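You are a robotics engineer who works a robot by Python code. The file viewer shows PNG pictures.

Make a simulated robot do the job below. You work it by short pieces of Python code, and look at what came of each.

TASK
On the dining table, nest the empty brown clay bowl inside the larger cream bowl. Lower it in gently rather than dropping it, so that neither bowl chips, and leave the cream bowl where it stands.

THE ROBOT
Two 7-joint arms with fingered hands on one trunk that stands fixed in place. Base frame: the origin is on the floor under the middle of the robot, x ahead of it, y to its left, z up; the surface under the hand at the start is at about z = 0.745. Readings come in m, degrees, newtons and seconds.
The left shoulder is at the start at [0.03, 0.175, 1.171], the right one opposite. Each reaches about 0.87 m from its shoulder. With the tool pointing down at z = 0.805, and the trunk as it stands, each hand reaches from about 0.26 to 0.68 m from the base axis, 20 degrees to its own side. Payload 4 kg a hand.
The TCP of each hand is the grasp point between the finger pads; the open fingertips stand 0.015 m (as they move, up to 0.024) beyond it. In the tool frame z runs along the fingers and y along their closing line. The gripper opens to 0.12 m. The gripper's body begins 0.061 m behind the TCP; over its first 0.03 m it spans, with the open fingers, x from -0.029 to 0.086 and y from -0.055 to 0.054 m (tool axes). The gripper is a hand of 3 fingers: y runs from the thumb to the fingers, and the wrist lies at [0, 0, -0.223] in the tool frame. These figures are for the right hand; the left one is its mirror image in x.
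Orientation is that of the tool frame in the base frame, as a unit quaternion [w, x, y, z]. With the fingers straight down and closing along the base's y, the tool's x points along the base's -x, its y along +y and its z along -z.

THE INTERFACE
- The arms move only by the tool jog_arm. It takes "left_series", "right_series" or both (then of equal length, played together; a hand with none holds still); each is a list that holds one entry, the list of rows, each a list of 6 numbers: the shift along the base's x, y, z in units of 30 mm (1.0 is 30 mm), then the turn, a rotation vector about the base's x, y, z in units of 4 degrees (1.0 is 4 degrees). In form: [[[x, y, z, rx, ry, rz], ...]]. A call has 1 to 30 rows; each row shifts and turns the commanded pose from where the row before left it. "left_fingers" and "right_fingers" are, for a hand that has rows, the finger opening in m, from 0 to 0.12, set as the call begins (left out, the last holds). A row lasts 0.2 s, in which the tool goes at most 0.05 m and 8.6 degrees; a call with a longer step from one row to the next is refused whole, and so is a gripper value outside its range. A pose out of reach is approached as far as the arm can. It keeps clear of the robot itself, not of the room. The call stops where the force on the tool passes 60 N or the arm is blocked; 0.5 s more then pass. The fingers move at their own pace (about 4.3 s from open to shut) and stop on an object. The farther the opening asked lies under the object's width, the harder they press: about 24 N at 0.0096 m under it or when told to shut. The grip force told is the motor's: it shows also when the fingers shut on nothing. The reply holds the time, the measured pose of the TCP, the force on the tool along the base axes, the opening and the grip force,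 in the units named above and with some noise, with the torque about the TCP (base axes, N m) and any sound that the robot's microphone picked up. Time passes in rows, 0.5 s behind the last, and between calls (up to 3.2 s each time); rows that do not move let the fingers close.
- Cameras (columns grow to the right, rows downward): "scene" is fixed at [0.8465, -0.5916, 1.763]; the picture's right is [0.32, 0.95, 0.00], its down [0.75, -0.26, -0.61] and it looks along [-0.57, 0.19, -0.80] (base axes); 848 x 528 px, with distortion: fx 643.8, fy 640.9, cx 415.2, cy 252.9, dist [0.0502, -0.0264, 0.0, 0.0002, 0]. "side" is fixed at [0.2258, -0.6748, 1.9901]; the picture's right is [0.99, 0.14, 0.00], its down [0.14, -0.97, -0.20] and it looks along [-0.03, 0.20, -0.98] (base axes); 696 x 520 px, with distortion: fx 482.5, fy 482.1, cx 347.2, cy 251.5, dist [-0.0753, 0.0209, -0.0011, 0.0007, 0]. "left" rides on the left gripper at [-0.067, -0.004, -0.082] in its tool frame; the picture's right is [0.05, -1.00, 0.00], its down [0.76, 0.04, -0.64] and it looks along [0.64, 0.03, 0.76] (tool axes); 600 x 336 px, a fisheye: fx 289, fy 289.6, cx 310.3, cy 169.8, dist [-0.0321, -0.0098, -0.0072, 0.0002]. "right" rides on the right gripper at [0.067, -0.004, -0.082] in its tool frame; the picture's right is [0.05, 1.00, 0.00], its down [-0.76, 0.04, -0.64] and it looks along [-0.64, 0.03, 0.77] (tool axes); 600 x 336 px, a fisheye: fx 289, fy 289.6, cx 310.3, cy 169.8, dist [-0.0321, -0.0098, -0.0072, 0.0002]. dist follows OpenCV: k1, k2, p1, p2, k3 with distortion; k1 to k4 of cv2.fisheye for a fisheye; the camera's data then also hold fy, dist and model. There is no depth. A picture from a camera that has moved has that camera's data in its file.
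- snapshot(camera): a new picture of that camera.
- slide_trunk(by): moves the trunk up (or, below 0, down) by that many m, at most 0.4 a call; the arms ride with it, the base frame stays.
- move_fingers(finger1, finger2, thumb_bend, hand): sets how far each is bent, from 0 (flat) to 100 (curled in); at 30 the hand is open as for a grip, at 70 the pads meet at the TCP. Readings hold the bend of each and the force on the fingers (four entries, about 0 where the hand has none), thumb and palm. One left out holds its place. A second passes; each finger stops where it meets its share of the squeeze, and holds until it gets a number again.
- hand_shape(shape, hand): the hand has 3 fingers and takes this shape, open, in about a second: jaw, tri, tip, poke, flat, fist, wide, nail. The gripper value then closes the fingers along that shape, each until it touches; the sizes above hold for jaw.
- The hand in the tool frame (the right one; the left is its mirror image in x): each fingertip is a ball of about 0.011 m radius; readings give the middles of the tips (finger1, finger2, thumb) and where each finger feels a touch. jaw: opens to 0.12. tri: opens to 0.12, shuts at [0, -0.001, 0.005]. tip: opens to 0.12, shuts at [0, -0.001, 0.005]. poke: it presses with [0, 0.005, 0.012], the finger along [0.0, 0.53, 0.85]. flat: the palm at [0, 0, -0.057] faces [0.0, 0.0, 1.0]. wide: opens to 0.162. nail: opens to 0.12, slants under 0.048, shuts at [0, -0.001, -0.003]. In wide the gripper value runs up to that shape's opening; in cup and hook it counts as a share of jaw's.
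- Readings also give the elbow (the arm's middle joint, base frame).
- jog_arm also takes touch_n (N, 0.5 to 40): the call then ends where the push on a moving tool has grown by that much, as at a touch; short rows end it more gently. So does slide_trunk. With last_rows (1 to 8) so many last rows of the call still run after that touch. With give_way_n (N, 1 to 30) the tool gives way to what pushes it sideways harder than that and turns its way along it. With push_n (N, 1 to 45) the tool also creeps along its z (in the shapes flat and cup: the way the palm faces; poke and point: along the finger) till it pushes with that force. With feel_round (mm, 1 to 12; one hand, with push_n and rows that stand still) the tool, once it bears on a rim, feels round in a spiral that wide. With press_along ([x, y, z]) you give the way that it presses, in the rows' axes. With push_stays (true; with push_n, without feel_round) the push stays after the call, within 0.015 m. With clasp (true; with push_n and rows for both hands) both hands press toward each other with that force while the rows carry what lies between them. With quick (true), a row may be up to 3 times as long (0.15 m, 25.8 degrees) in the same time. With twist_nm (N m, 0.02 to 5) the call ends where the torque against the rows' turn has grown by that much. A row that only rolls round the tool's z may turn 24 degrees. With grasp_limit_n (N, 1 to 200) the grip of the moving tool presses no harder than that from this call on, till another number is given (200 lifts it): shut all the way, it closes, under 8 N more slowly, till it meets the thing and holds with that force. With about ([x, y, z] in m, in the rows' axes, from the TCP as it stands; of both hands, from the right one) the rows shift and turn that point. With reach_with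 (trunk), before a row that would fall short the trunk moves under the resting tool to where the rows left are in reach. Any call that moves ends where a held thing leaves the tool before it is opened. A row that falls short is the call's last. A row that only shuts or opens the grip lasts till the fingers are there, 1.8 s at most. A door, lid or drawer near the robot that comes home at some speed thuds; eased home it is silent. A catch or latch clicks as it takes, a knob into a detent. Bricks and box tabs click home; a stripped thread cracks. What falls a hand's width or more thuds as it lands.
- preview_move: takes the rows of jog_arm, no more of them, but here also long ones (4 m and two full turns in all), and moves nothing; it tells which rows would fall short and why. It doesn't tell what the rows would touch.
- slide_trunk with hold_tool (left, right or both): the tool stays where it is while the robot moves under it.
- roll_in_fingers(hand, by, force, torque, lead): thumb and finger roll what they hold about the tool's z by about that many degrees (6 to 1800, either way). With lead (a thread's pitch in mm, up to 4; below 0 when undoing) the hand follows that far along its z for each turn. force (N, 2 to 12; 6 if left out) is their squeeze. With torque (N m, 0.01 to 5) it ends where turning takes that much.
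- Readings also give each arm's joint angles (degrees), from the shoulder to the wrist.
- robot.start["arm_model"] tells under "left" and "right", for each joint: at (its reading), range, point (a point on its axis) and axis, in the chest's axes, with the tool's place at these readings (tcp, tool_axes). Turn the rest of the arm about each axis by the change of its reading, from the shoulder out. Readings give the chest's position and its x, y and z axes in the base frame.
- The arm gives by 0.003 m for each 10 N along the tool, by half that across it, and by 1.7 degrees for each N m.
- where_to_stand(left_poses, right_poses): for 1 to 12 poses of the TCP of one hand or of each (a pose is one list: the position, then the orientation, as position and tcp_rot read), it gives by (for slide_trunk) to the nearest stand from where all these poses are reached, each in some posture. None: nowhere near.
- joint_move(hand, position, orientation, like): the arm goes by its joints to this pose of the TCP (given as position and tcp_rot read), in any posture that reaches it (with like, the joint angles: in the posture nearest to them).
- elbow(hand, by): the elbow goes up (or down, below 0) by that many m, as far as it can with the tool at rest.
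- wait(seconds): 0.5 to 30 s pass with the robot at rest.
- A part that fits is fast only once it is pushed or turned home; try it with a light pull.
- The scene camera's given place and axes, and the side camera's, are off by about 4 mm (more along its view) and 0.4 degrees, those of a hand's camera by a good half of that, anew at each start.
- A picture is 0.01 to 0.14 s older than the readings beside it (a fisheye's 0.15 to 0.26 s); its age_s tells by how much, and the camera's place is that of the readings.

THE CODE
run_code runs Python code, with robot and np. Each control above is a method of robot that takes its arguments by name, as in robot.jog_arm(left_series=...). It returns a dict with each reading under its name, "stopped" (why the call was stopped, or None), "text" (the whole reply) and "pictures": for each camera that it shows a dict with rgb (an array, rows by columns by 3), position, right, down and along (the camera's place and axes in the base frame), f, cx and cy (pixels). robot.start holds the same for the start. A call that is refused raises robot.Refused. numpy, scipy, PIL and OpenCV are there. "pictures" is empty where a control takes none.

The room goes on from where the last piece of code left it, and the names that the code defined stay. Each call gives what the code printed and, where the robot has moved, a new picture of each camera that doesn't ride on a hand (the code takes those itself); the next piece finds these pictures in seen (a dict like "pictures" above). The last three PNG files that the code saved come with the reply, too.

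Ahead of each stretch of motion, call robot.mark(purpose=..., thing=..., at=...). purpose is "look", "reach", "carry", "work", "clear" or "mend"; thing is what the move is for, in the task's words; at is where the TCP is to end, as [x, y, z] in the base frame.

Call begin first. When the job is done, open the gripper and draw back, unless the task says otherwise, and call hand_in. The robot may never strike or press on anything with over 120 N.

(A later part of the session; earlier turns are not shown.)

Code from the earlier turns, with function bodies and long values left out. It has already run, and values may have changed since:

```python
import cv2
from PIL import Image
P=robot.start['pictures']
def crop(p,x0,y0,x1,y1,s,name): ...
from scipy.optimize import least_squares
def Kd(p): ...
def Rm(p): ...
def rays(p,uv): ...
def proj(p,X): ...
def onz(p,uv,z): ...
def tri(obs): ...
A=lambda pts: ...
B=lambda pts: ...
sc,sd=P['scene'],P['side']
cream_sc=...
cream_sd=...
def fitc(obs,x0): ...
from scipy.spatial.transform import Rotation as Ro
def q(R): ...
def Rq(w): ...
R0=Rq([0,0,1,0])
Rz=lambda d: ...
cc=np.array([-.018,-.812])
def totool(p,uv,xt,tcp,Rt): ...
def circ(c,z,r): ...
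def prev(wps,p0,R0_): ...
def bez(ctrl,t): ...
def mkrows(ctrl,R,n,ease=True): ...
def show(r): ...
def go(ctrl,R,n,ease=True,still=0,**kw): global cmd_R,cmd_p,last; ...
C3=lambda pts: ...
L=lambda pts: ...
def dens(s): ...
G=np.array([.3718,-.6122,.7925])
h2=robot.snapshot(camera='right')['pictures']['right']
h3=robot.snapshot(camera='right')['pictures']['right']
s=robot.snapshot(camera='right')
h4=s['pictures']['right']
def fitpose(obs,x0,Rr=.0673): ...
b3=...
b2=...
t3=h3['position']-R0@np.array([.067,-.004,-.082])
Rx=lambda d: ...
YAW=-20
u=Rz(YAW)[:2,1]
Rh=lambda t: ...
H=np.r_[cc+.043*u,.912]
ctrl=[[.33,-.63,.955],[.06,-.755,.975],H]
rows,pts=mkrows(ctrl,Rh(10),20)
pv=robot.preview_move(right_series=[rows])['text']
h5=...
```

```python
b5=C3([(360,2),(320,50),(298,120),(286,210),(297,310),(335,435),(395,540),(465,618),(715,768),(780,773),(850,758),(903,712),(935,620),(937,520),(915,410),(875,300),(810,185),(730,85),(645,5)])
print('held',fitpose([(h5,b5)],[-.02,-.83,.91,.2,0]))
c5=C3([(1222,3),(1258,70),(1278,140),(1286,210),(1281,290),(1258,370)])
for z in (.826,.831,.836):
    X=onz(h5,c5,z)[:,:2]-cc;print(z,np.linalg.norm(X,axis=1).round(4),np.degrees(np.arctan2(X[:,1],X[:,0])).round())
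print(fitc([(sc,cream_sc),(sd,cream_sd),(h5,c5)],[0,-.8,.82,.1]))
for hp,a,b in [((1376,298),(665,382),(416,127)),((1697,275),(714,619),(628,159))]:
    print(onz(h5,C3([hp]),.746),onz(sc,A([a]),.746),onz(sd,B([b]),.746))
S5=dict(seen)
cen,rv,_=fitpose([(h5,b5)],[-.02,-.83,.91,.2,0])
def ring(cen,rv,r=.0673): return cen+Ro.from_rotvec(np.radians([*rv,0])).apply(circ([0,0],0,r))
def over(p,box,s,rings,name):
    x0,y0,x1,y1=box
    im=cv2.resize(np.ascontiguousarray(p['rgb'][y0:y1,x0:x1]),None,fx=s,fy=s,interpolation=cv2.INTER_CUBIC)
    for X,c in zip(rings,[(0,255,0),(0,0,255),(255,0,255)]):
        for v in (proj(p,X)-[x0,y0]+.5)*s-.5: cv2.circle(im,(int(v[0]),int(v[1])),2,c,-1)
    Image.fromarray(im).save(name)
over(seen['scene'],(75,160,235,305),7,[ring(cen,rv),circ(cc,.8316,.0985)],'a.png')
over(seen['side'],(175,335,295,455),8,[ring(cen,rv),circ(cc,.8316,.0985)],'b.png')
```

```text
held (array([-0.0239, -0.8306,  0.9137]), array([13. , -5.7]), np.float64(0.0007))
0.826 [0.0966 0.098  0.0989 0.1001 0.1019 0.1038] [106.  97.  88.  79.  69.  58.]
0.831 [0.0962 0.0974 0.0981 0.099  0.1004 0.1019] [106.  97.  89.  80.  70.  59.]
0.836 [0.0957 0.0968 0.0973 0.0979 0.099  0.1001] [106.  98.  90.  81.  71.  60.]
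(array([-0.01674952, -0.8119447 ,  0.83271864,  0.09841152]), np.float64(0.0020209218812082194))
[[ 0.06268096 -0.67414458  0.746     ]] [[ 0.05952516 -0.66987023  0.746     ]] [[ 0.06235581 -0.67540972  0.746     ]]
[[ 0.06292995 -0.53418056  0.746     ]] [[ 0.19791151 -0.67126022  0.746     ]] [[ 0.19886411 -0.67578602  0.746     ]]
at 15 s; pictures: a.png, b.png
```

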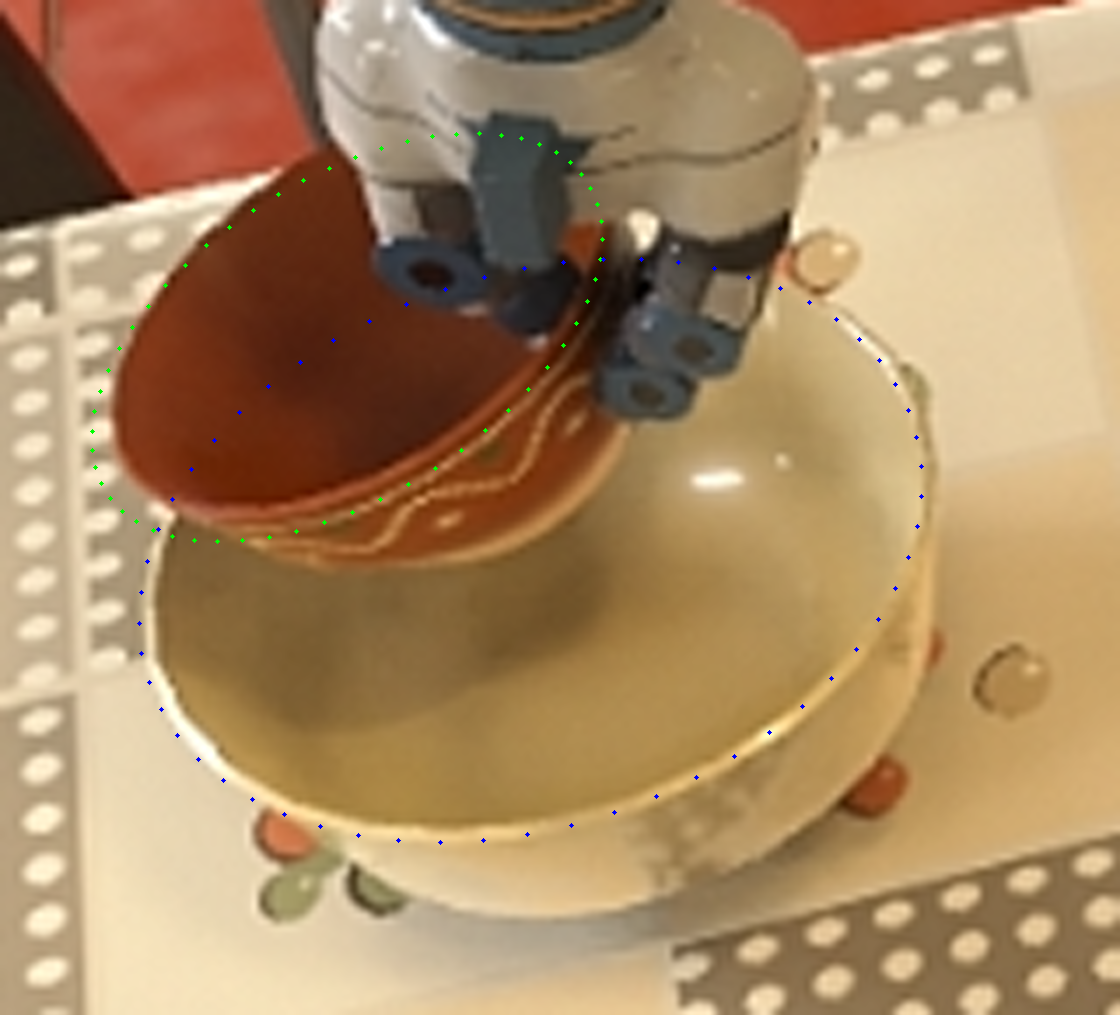

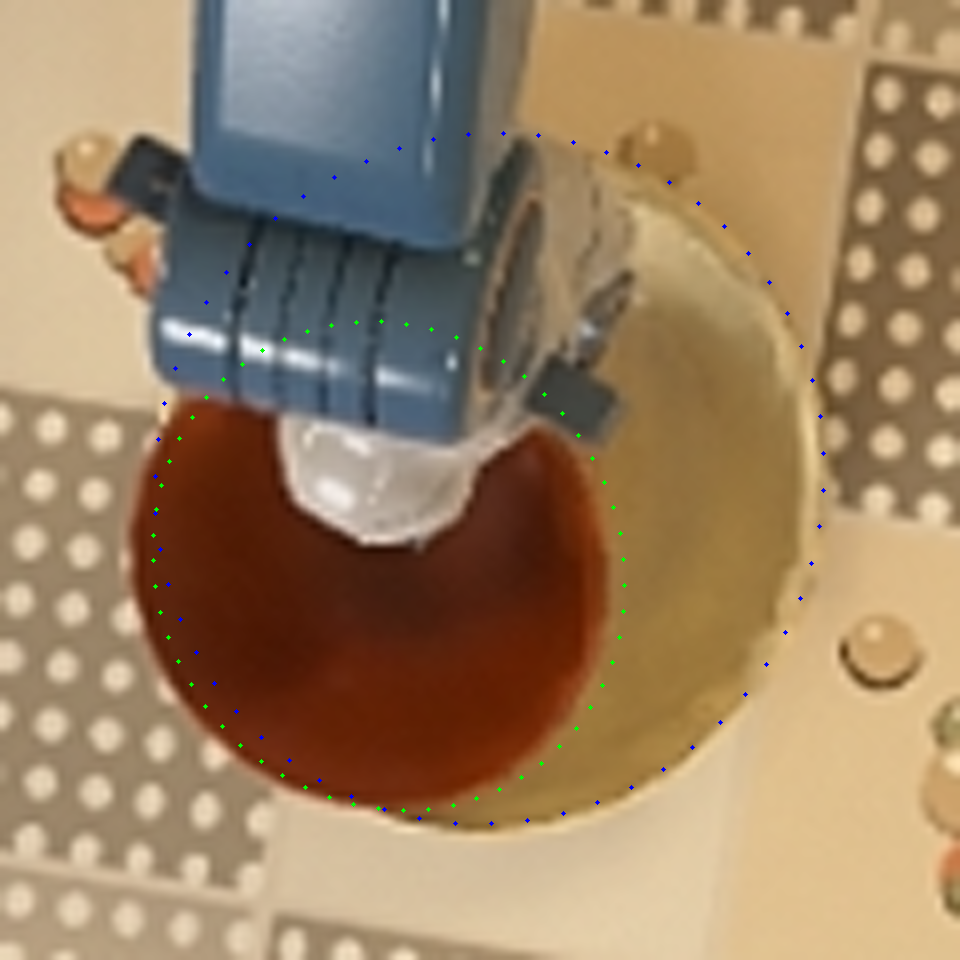

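```python
cc0=cc.copy();cc=np.array([-.0115,-.8127])
W=lambda r_,z:np.r_[cc+r_*u,z]
robot.mark(purpose='carry',thing='brown clay bowl',at=W(.048,.805).tolist())
r=go([W(.044,.89),W(.044,.842)],Rh(10),9,still=3)
h6=robot.snapshot(camera='right')['pictures']['right']
over(h6,(0,0,600,336),3,[circ(cc,.8316,.0985)],'a.png')
```

```text
stopped None
t: 17.8
right_position: [0.0035, -0.7725, 0.8412]
right_tcp_rot: [-0.018, 0.173, 0.981, -0.086]
right_ft_force: [0.0, -0.1, -2.8]
right_mean force: [-0.09, -0.24, -2.71]
right_moment: [0.12, -0.05, 0.0]
right_finger_gap: 0.0044
right_gripper_force: 24.1
right_shape: jaw
right_bend: [74.0, 74.0, 68.0]
right_finger forces: [9.3, 8.8, 0.0, 0.0, 17.0, 0.0]
right_fingertips: [[0.0156, 0.0062, 0.0048], [-0.0143, 0.0055, 0.0049], [0.0002, -0.0113, 0.0008]]
right_touch: [[0.0139, -0.0005, 0.007], [-0.0126, -0.002, 0.0078], [0.0012, -0.0044, -0.0002]]
right_joint angles: [90.3, 48.3, -2.0, 67.9, -2.8, 34.3, -158.6]
right_elbow: [0.0264, -0.4977, 1.2592]
right joints allow a turn about the tool's z of: [360.0, -40.0]
trunk travel left (down, up): [-0.232, 0.308]
chest position: [0.0001, 0.001, 1.1699]
chest axes: [[1.0, 0.0, -0.0002], [0.0, 1.0, 0.0004], [0.0002, -0.0004, 1.0]]
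at 18 s; pictures: scene, side, a.png
```

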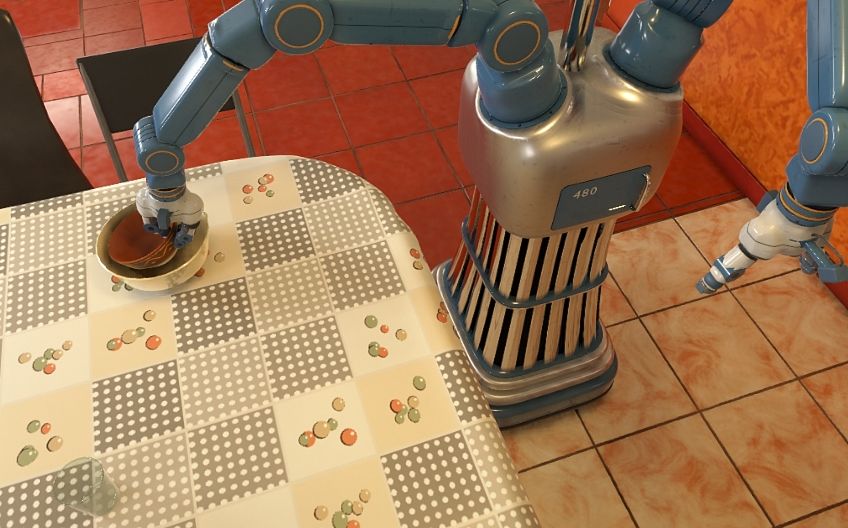

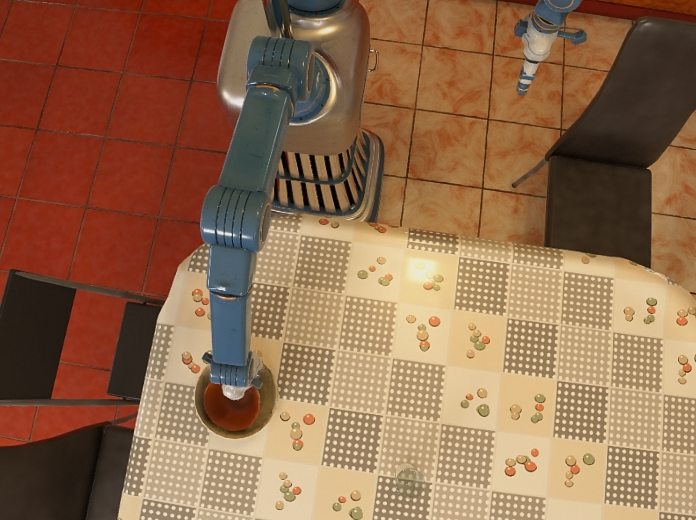

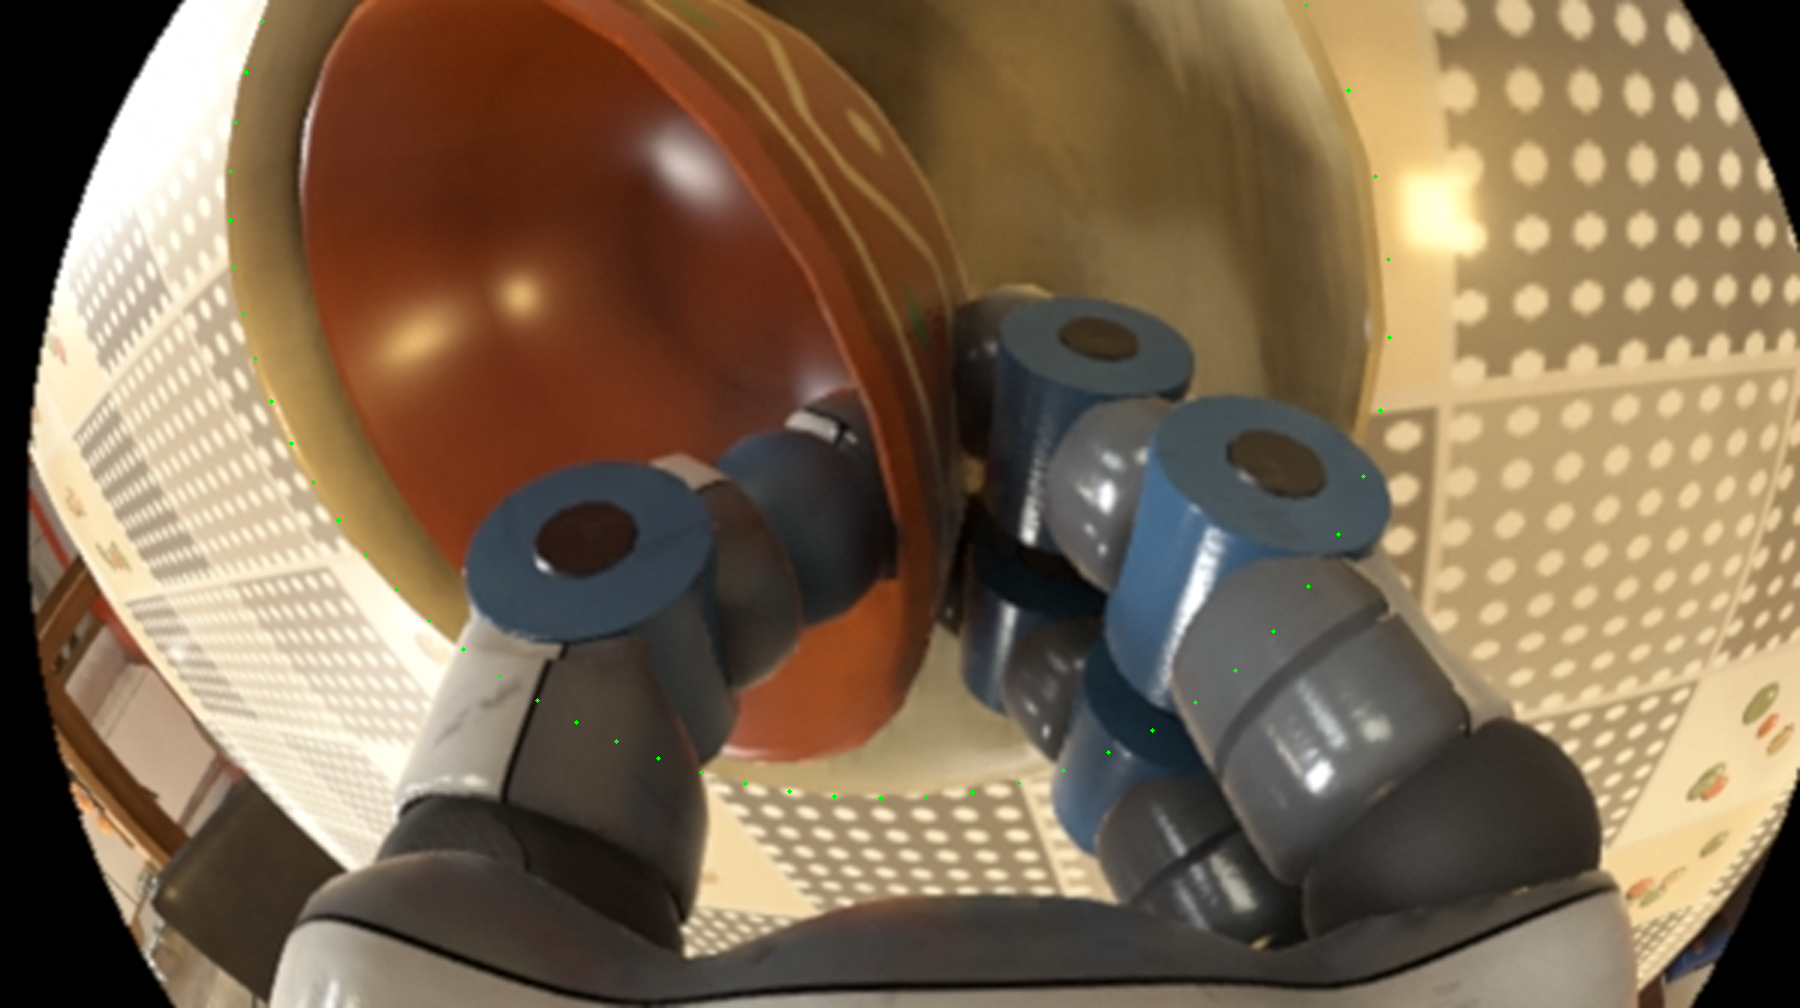

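```python
r=go([W(.045,.812)],Rh(10),15,ease=False,touch_n=1.0)
h7=robot.snapshot(camera='right')['pictures']['right']
over(h7,(0,0,600,336),3,[circ(cc,.8316,.0985)],'a.png')
over(robot.snapshot(camera='scene')['pictures']['scene'],(75,160,235,305),7,[circ(cc0,.8316,.0985)],'b.png')
```

```text
stopped stopped in row 15 (right hand): the force on the tool changed by as much as was asked; the commanded pose now lies on the row's line, as far along as the tool got
t: 21.4
right_position: [0.0024, -0.7719, 0.817]
right_tcp_rot: [-0.018, 0.173, 0.981, -0.086]
right_ft_force: [-0.2, -0.4, -2.7]
right_moment: [0.1, -0.05, 0.0]
right_finger_gap: 0.0047
right_gripper_force: 24.3
right_shape: jaw
right_bend: [74.0, 74.0, 68.0]
right_finger forces: [10.3, 9.5, 0.0, 0.0, 18.5, 0.0]
right_fingertips: [[0.0149, 0.0067, 0.0053], [-0.0143, 0.0055, 0.0049], [0.0002, -0.0113, 0.0008]]
right_touch: [[0.0141, -0.0012, 0.0057], [-0.0133, -0.0017, 0.0058], [0.0008, -0.0036, 0.0007]]
right_joint angles: [90.3, 51.6, -1.8, 66.4, -3.1, 32.6, -158.2]
right_elbow: [0.0313, -0.5026, 1.2409]
right joints allow a turn about the tool's z of: [360.0, -40.0]
trunk travel left (down, up): [-0.232, 0.308]
chest position: [0.0002, 0.001, 1.1699]
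chest axes: [[1.0, 0.0, -0.0002], [0.0, 1.0, 0.0004], [0.0002, -0.0004, 1.0]]
stopped in row 15 (right hand): the force on the tool changed by as much as was asked; the commanded pose now lies on the row's line, as far along as the tool got
at 21 s; pictures: scene, side, a.png, b.png
```

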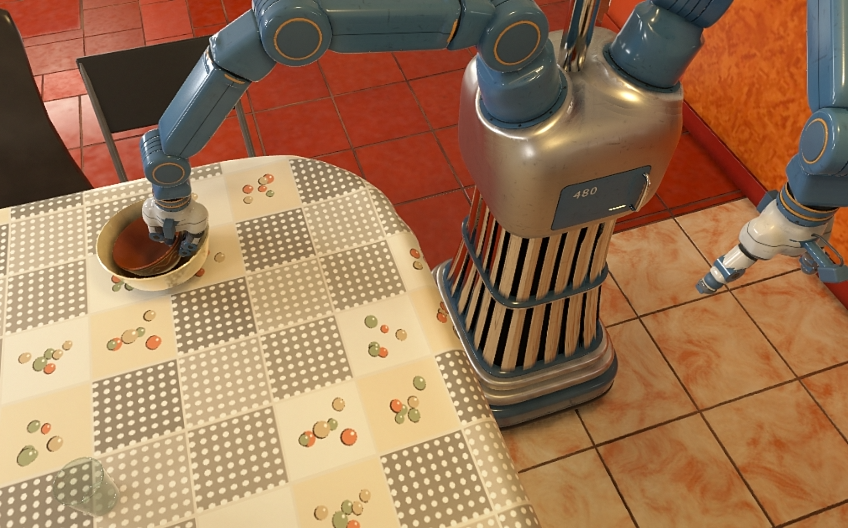

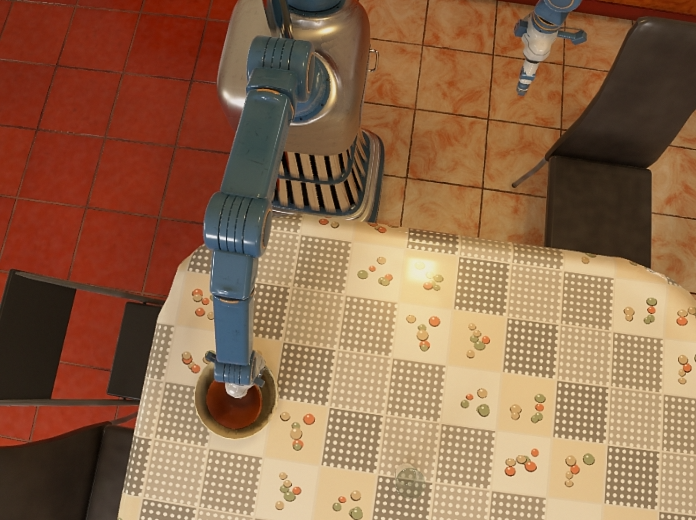

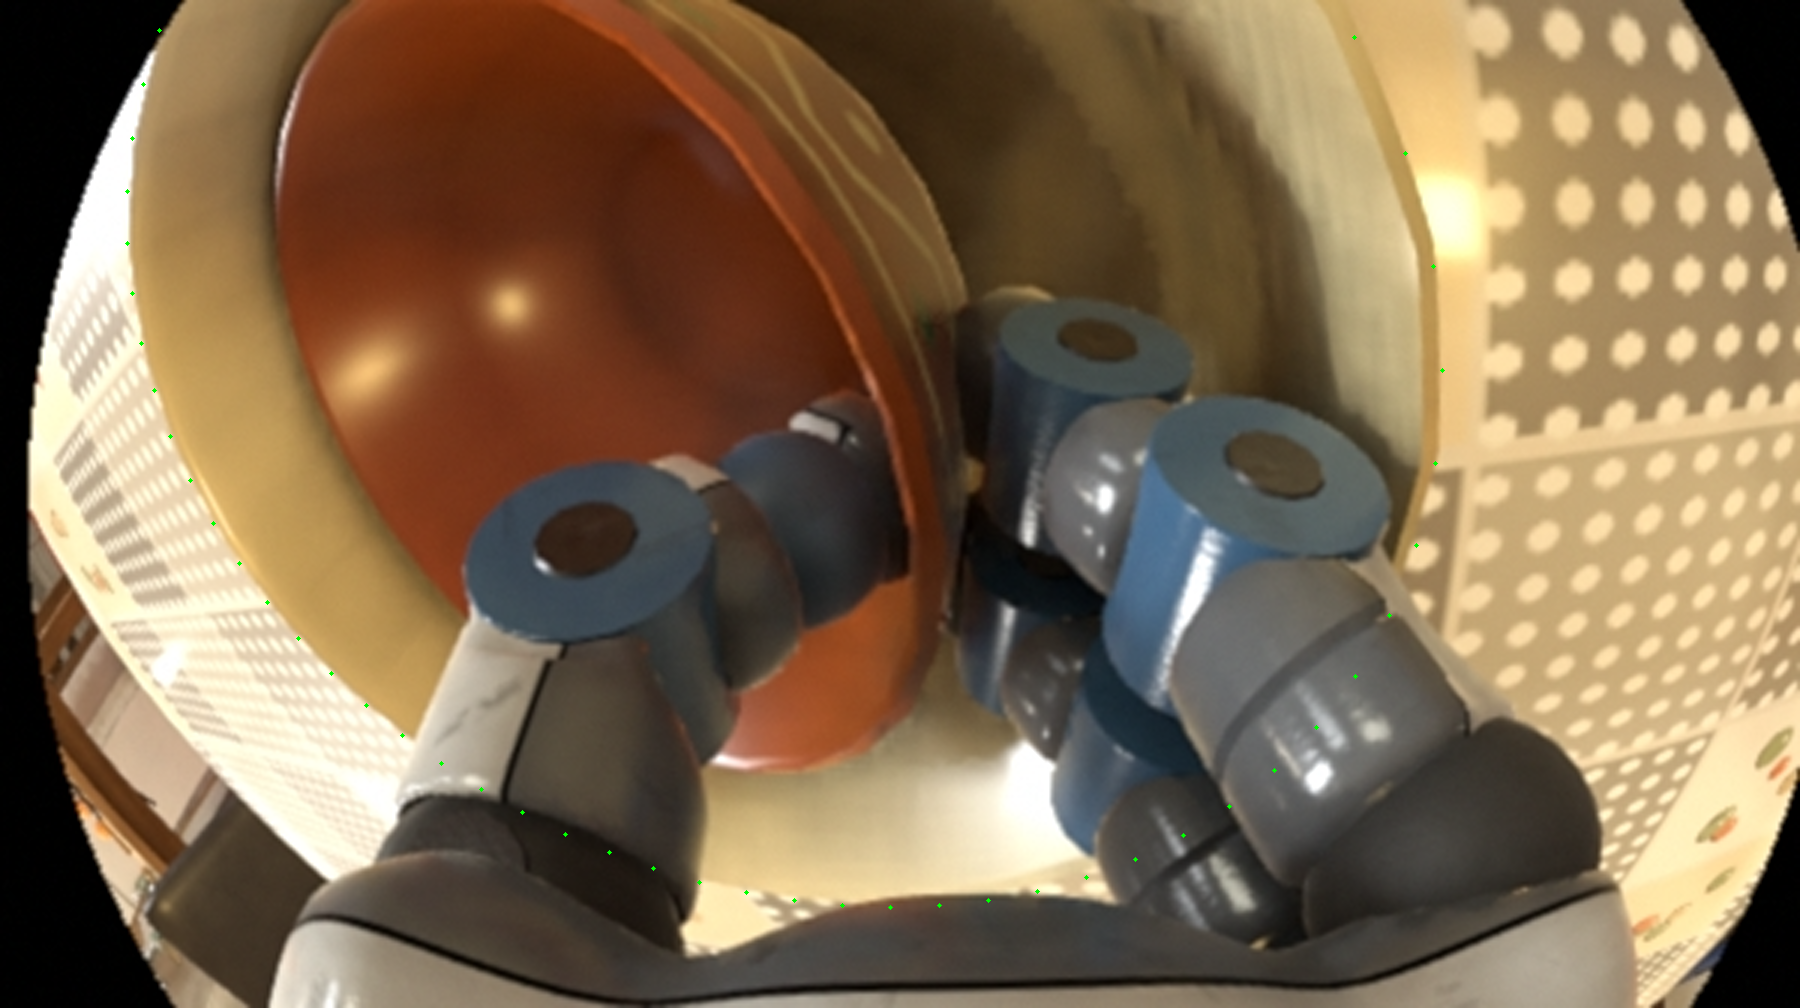

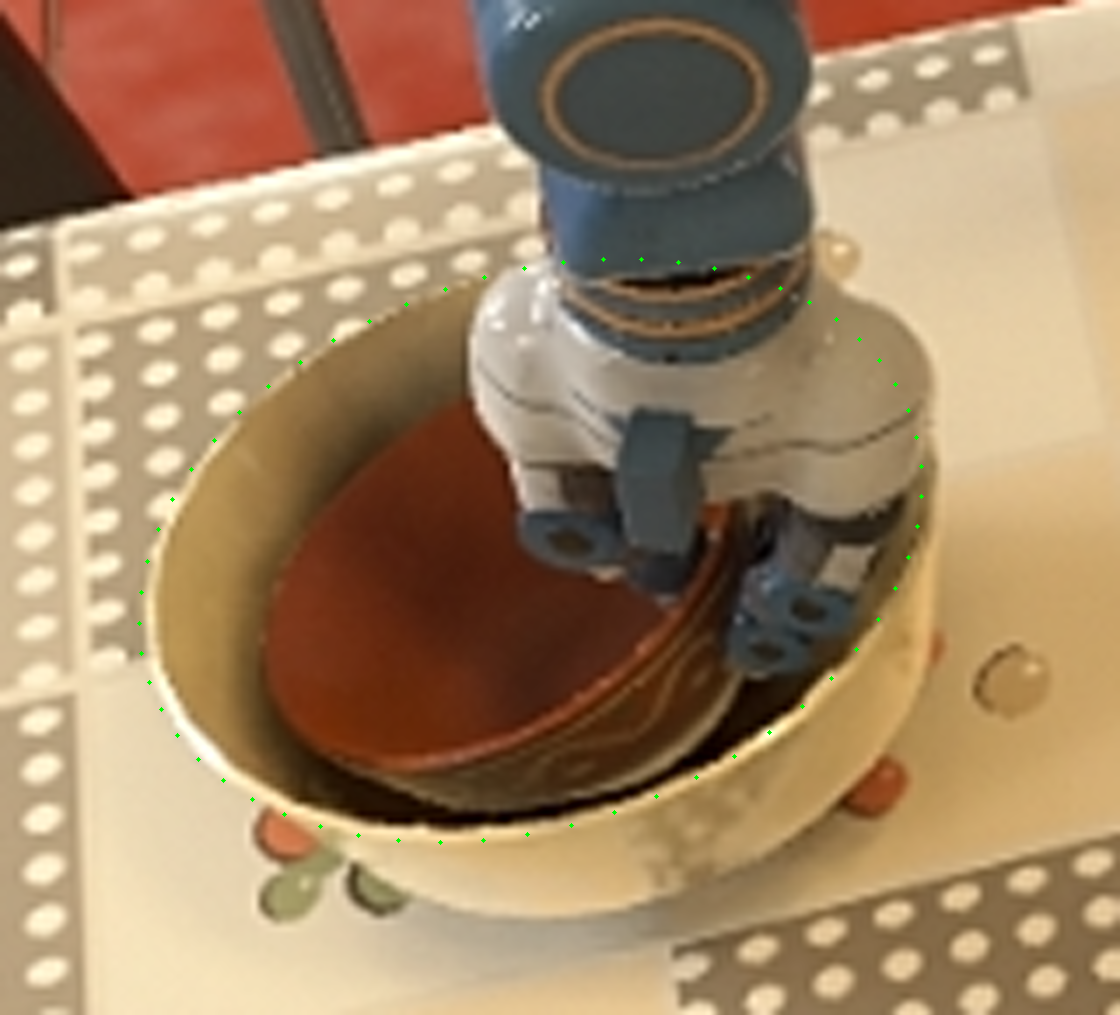

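```python
b7=C3([(350,2),(310,55),(285,120),(275,200),(286,305),(322,420),(390,540),(465,622),(715,768),(780,773),(850,758),(908,712),(940,620),(945,520),(922,410),(880,300),(815,185),(735,85),(625,3)])
print('held',fitpose([(h7,b7)],[-.02,-.83,.82,.2,0]))
T=W(.0485,.802)
rows,pts=mkrows([T],Rh(-1),12,False)
pv=robot.preview_move(right_series=[rows])['text'];print(pv)
if 'every row' in pv:
    r=go([T],Rh(-1),12,ease=False,still=3,touch_n=4.0)
    h8=robot.snapshot(camera='right')['pictures']['right']
    over(h8,(0,0,600,336),3,[circ(cc,.8316,.0985)],'a.png')
    over(robot.snapshot(camera='scene')['pictures']['scene'],(75,160,235,305),7,[circ(cc0,.8316,.0985)],'b.png')
```

```text
held (array([-0.0182, -0.8285,  0.8187]), array([12.4, -4.5]), np.float64(0.00045))
every row is in reach
right fingertips at the last pose, as now bent (base frame): [[-0.007, -0.755, 0.797], [0.022, -0.766, 0.798], [0.001, -0.777, 0.801]]
stopped None
t: 24.5
right_position: [0.006, -0.7665, 0.8045]
right_tcp_rot: [0.004, 0.175, 0.985, 0.006]
right_ft_force: [-0.3, 0.7, -0.1]
right_mean force: [-0.19, 0.4, -0.7]
right_moment: [-0.01, 0.0, -0.04]
right_finger_gap: 0.0054
right_gripper_force: 24.0
right_shape: jaw
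right_bend: [75.0, 75.0, 68.0]
right_finger forces: [9.6, 8.2, 0.0, 0.1, 16.3, 0.1]
right_fingertips: [[0.0149, 0.0067, 0.0053], [-0.0148, 0.0049, 0.0054], [-0.0003, -0.0109, 0.0001]]
right_touch: [[0.0132, -0.0019, 0.0032], [-0.0121, -0.0017, 0.0022], [0.0011, -0.002, 0.0021]]
right_joint angles: [93.5, 60.0, 2.4, 49.1, -0.8, 51.5, -162.2]
right_elbow: [0.0134, -0.5126, 1.1939]
right joints allow a turn about the tool's z of: [360.0, -20.0]
trunk travel left (down, up): [-0.232, 0.308]
chest position: [0.0002, 0.0012, 1.1699]
chest axes: [[1.0, 0.0, -0.0003], [0.0, 1.0, 0.0002], [0.0003, -0.0002, 1.0]]
at 25 s; pictures: scene, side, a.png, b.png
```

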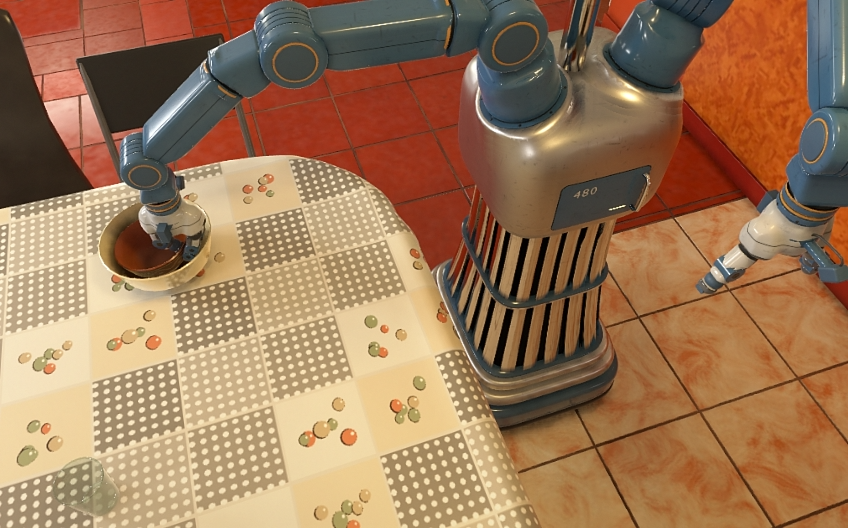

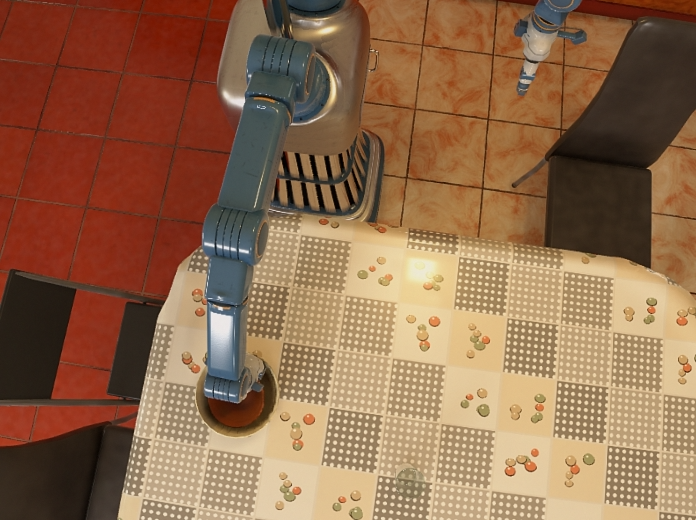

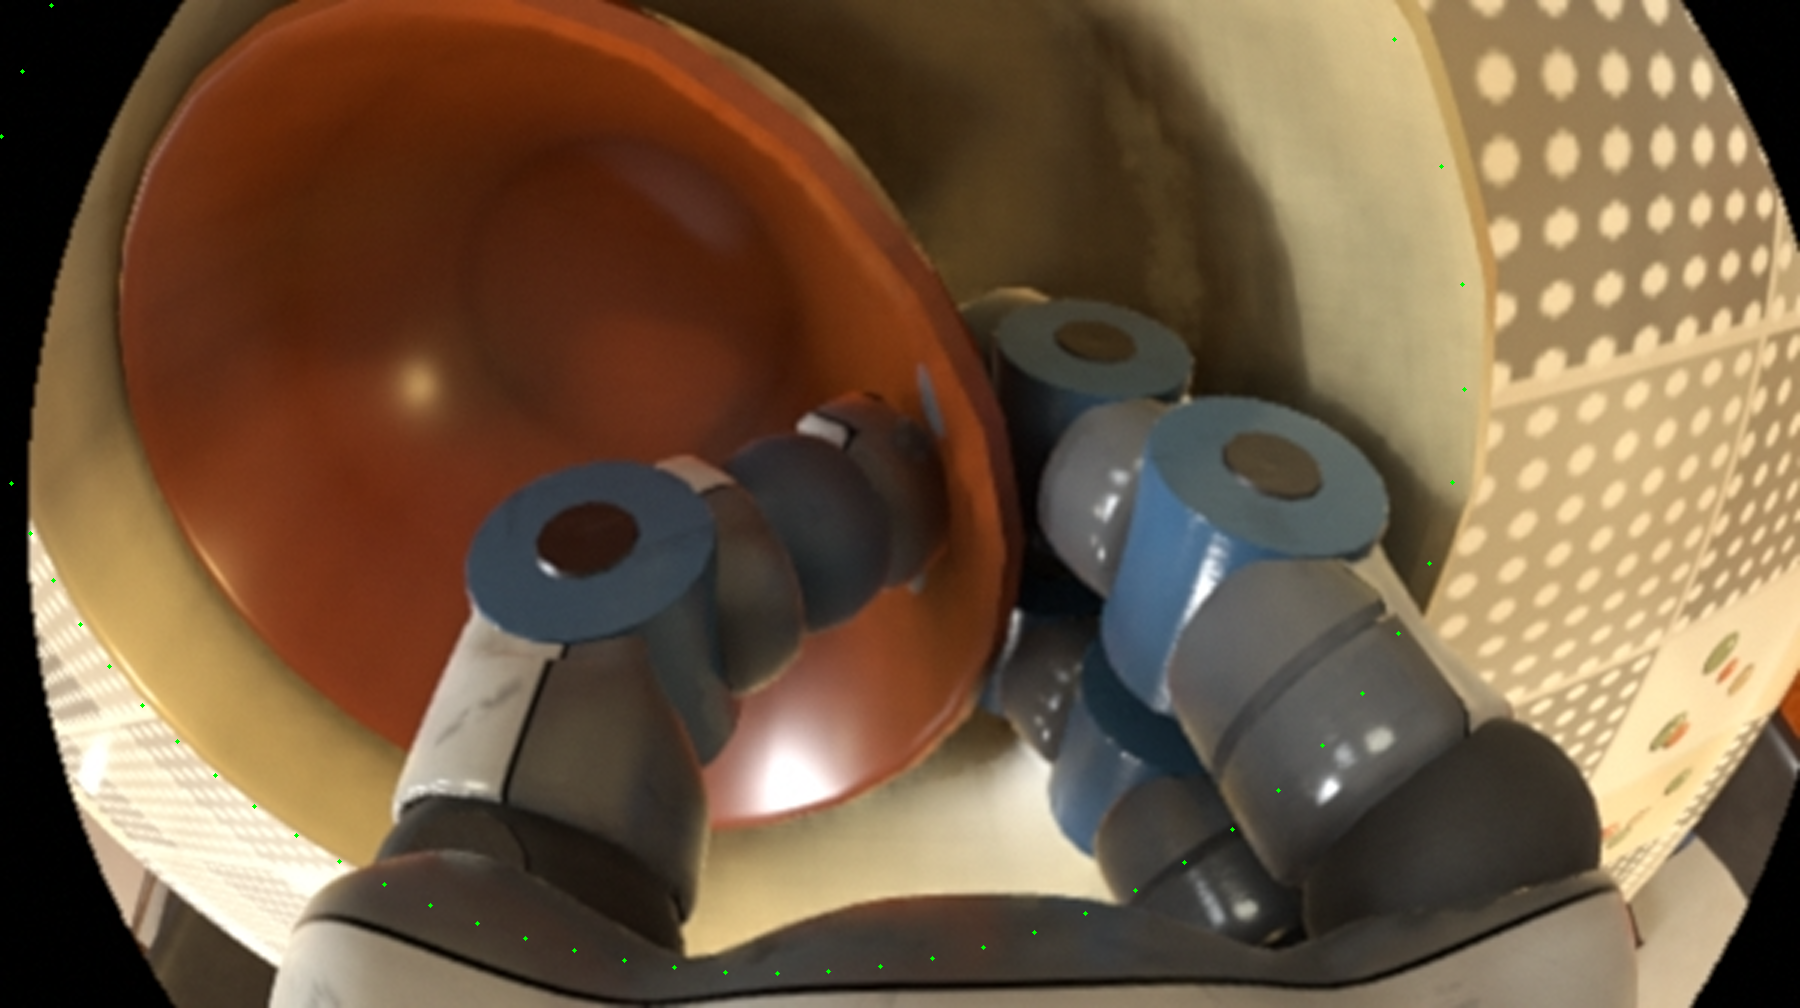

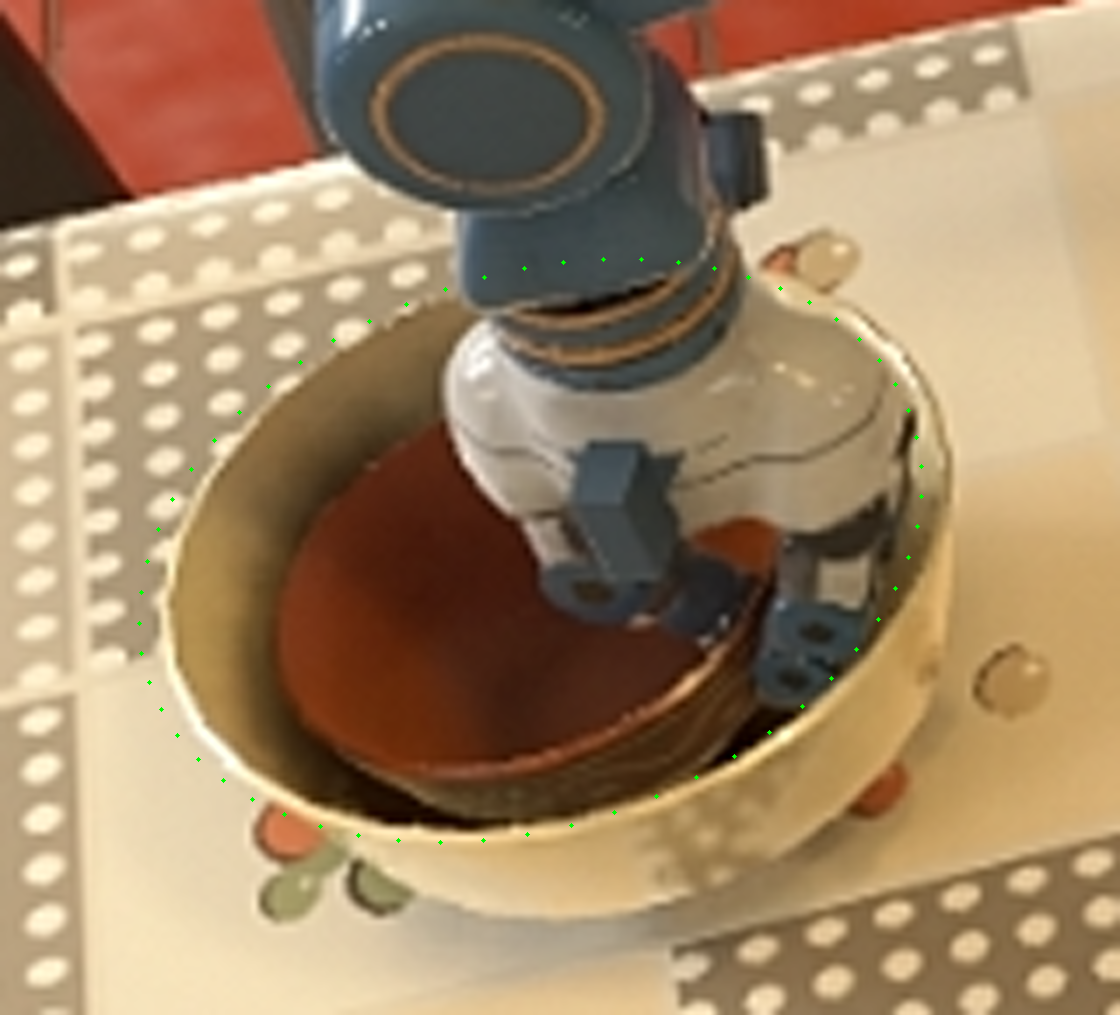

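```python
b8=C3([(290,4),(205,70),(148,160),(120,270),(126,400),(170,520),(265,650),(400,750),(720,828),(830,808),(920,760),(985,680),(1020,560),(1012,440),(975,335),(905,220),(810,110),(720,45),(640,12)])
print('brown',fitpose([(h8,b8)],[-.02,-.83,.82,.1,0]))
c8=C3([(1422,3),(1455,100),(1482,200),(1497,280),(1495,380),(1480,490),(1440,600),(1075,925),(33,525),(70,610),(140,695),(240,780),(360,865)])
c7=C3([(1345,3),(1380,90),(1415,180),(1438,265),(1439,370),(1432,470),(1402,565),(1075,872),(1020,890),(760,890),(710,876),(410,738),(310,640),(220,525),(160,390),(130,240),(135,120),(155,40)])
print('cream before',fitpose([(h7,c7)],[-.02,-.81,.83,0,0],.0985))
print('cream now',fitpose([(h8,c8)],[-.02,-.81,.83,0,0],.0985))
S8=dict(seen)
def pair(cam,box,s,name,S):
    x0,y0,x1,y1=box
    a=[cv2.resize(np.ascontiguousarray(p[cam]['rgb'][y0:y1,x0:x1]),None,fx=s,fy=s,interpolation=cv2.INTER_CUBIC) for p in (P,S)]
    Image.fromarray(np.hstack(a+[np.clip(128+2*(a[1].astype(int)-a[0]),0,255).astype(np.uint8)])).save(name)
pair('scene',(90,185,220,305),5,'a.png',S8);pair('side',(185,345,290,450),6,'b.png',S8)
```

```text
brown (array([-0.0144, -0.8215,  0.8154]), array([ 3.3, -1.3]), np.float64(0.00028))
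cream before (array([-0.0146, -0.8129,  0.8308]), array([ 0.4, -0.5]), np.float64(0.00078))
cream now (array([-0.0106, -0.8109,  0.8326]), array([1.1, 1.1]), np.float64(0.00162))
at 25 s; pictures: a.png, b.png
```

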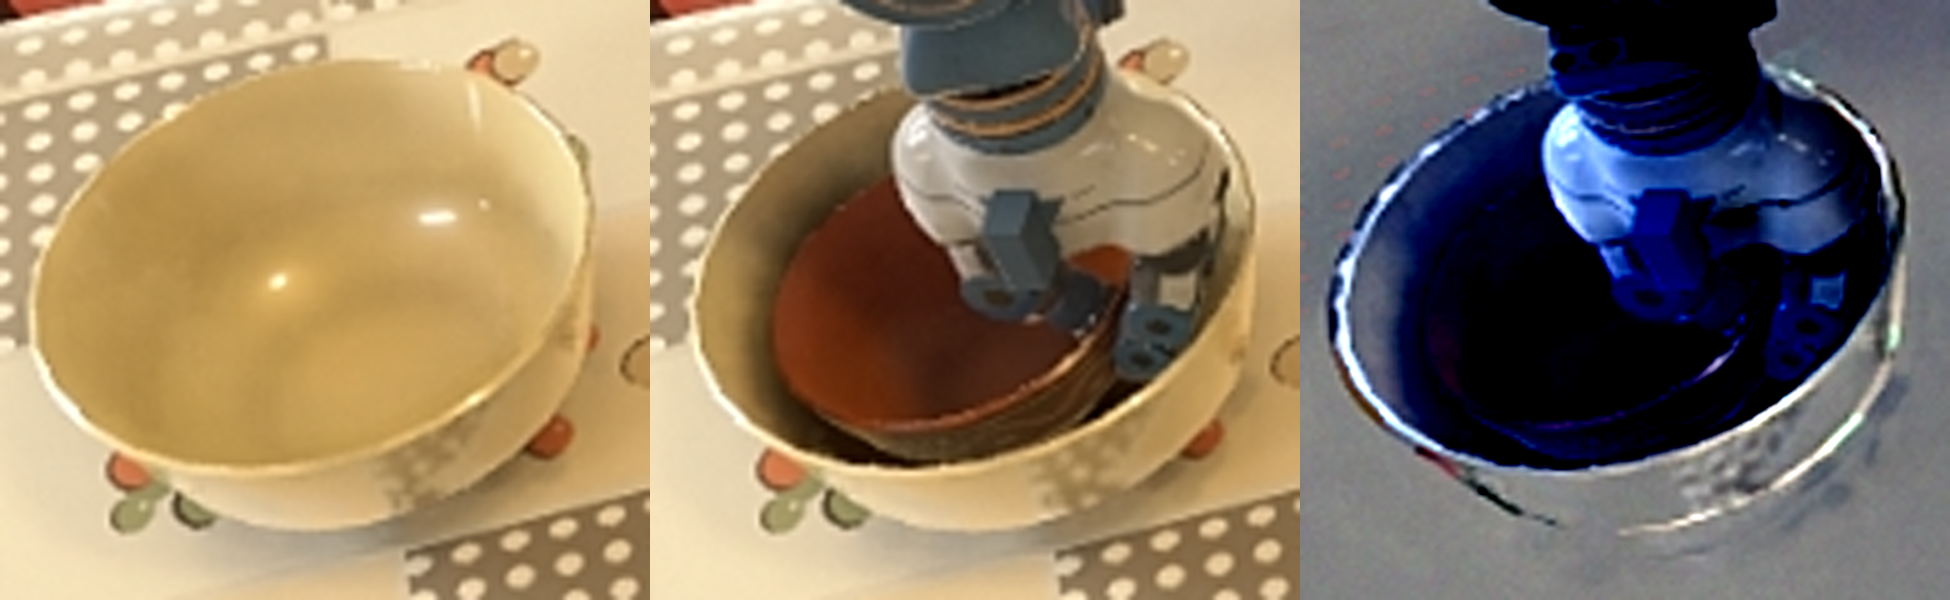

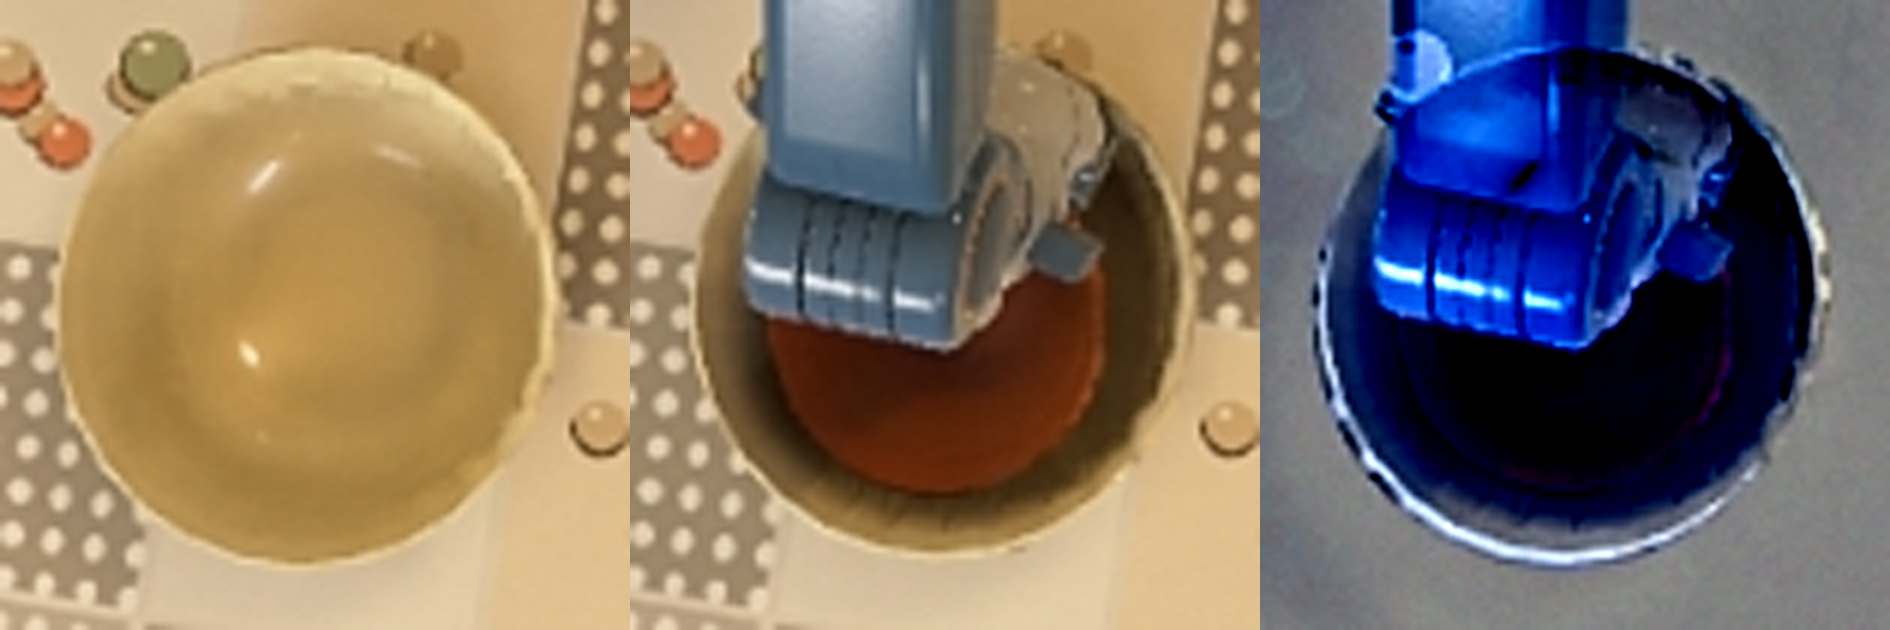

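```python
E=W(.085,.95)
robot.mark(purpose='clear',thing='brown clay bowl',at=E.tolist())
r=robot.move_fingers(finger1=72,finger2=72,thumb_bend=58,hand='right');show(r)
h9=robot.snapshot(camera='right')['pictures']['right']
over(h9,(0,0,600,336),3,[circ(cc,.8316,.0985)],'a.png')
over(robot.snapshot(camera='scene')['pictures']['scene'],(75,160,235,305),7,[circ(cc0,.8316,.0985)],'b.png')
```

```text
stopped None
t: 25.8
right_position: [0.0048, -0.7664, 0.8018]
right_tcp_rot: [0.004, 0.175, 0.985, 0.006]
right_ft_force: [-0.8, -0.1, -0.3]
right_mean force: [0.07, 0.23, -0.28]
right_moment: [0.01, -0.02, -0.03]
right_finger_gap: 0.0248
right_gripper_force: 0.3
right_shape: fingers
right_bend: [67.0, 63.0, 58.0]
right_finger forces: [0.3, 0.1, 0.0, 0.0, 0.1, 0.1]
right_fingertips: [[0.0146, 0.008, 0.0078], [-0.0143, 0.0096, 0.0082], [0.0008, -0.0274, 0.0015]]
right_joint angles: [93.5, 60.1, 2.4, 49.2, -0.8, 51.4, -162.2]
right_elbow: [0.0134, -0.5126, 1.1939]
trunk travel left (down, up): [-0.232, 0.308]
chest position: [0.0001, 0.0013, 1.1699]
chest axes: [[1.0, 0.0, -0.0002], [0.0, 1.0, 0.0001], [0.0002, -0.0001, 1.0]]
at 26 s; pictures: scene, side, a.png, b.png
```

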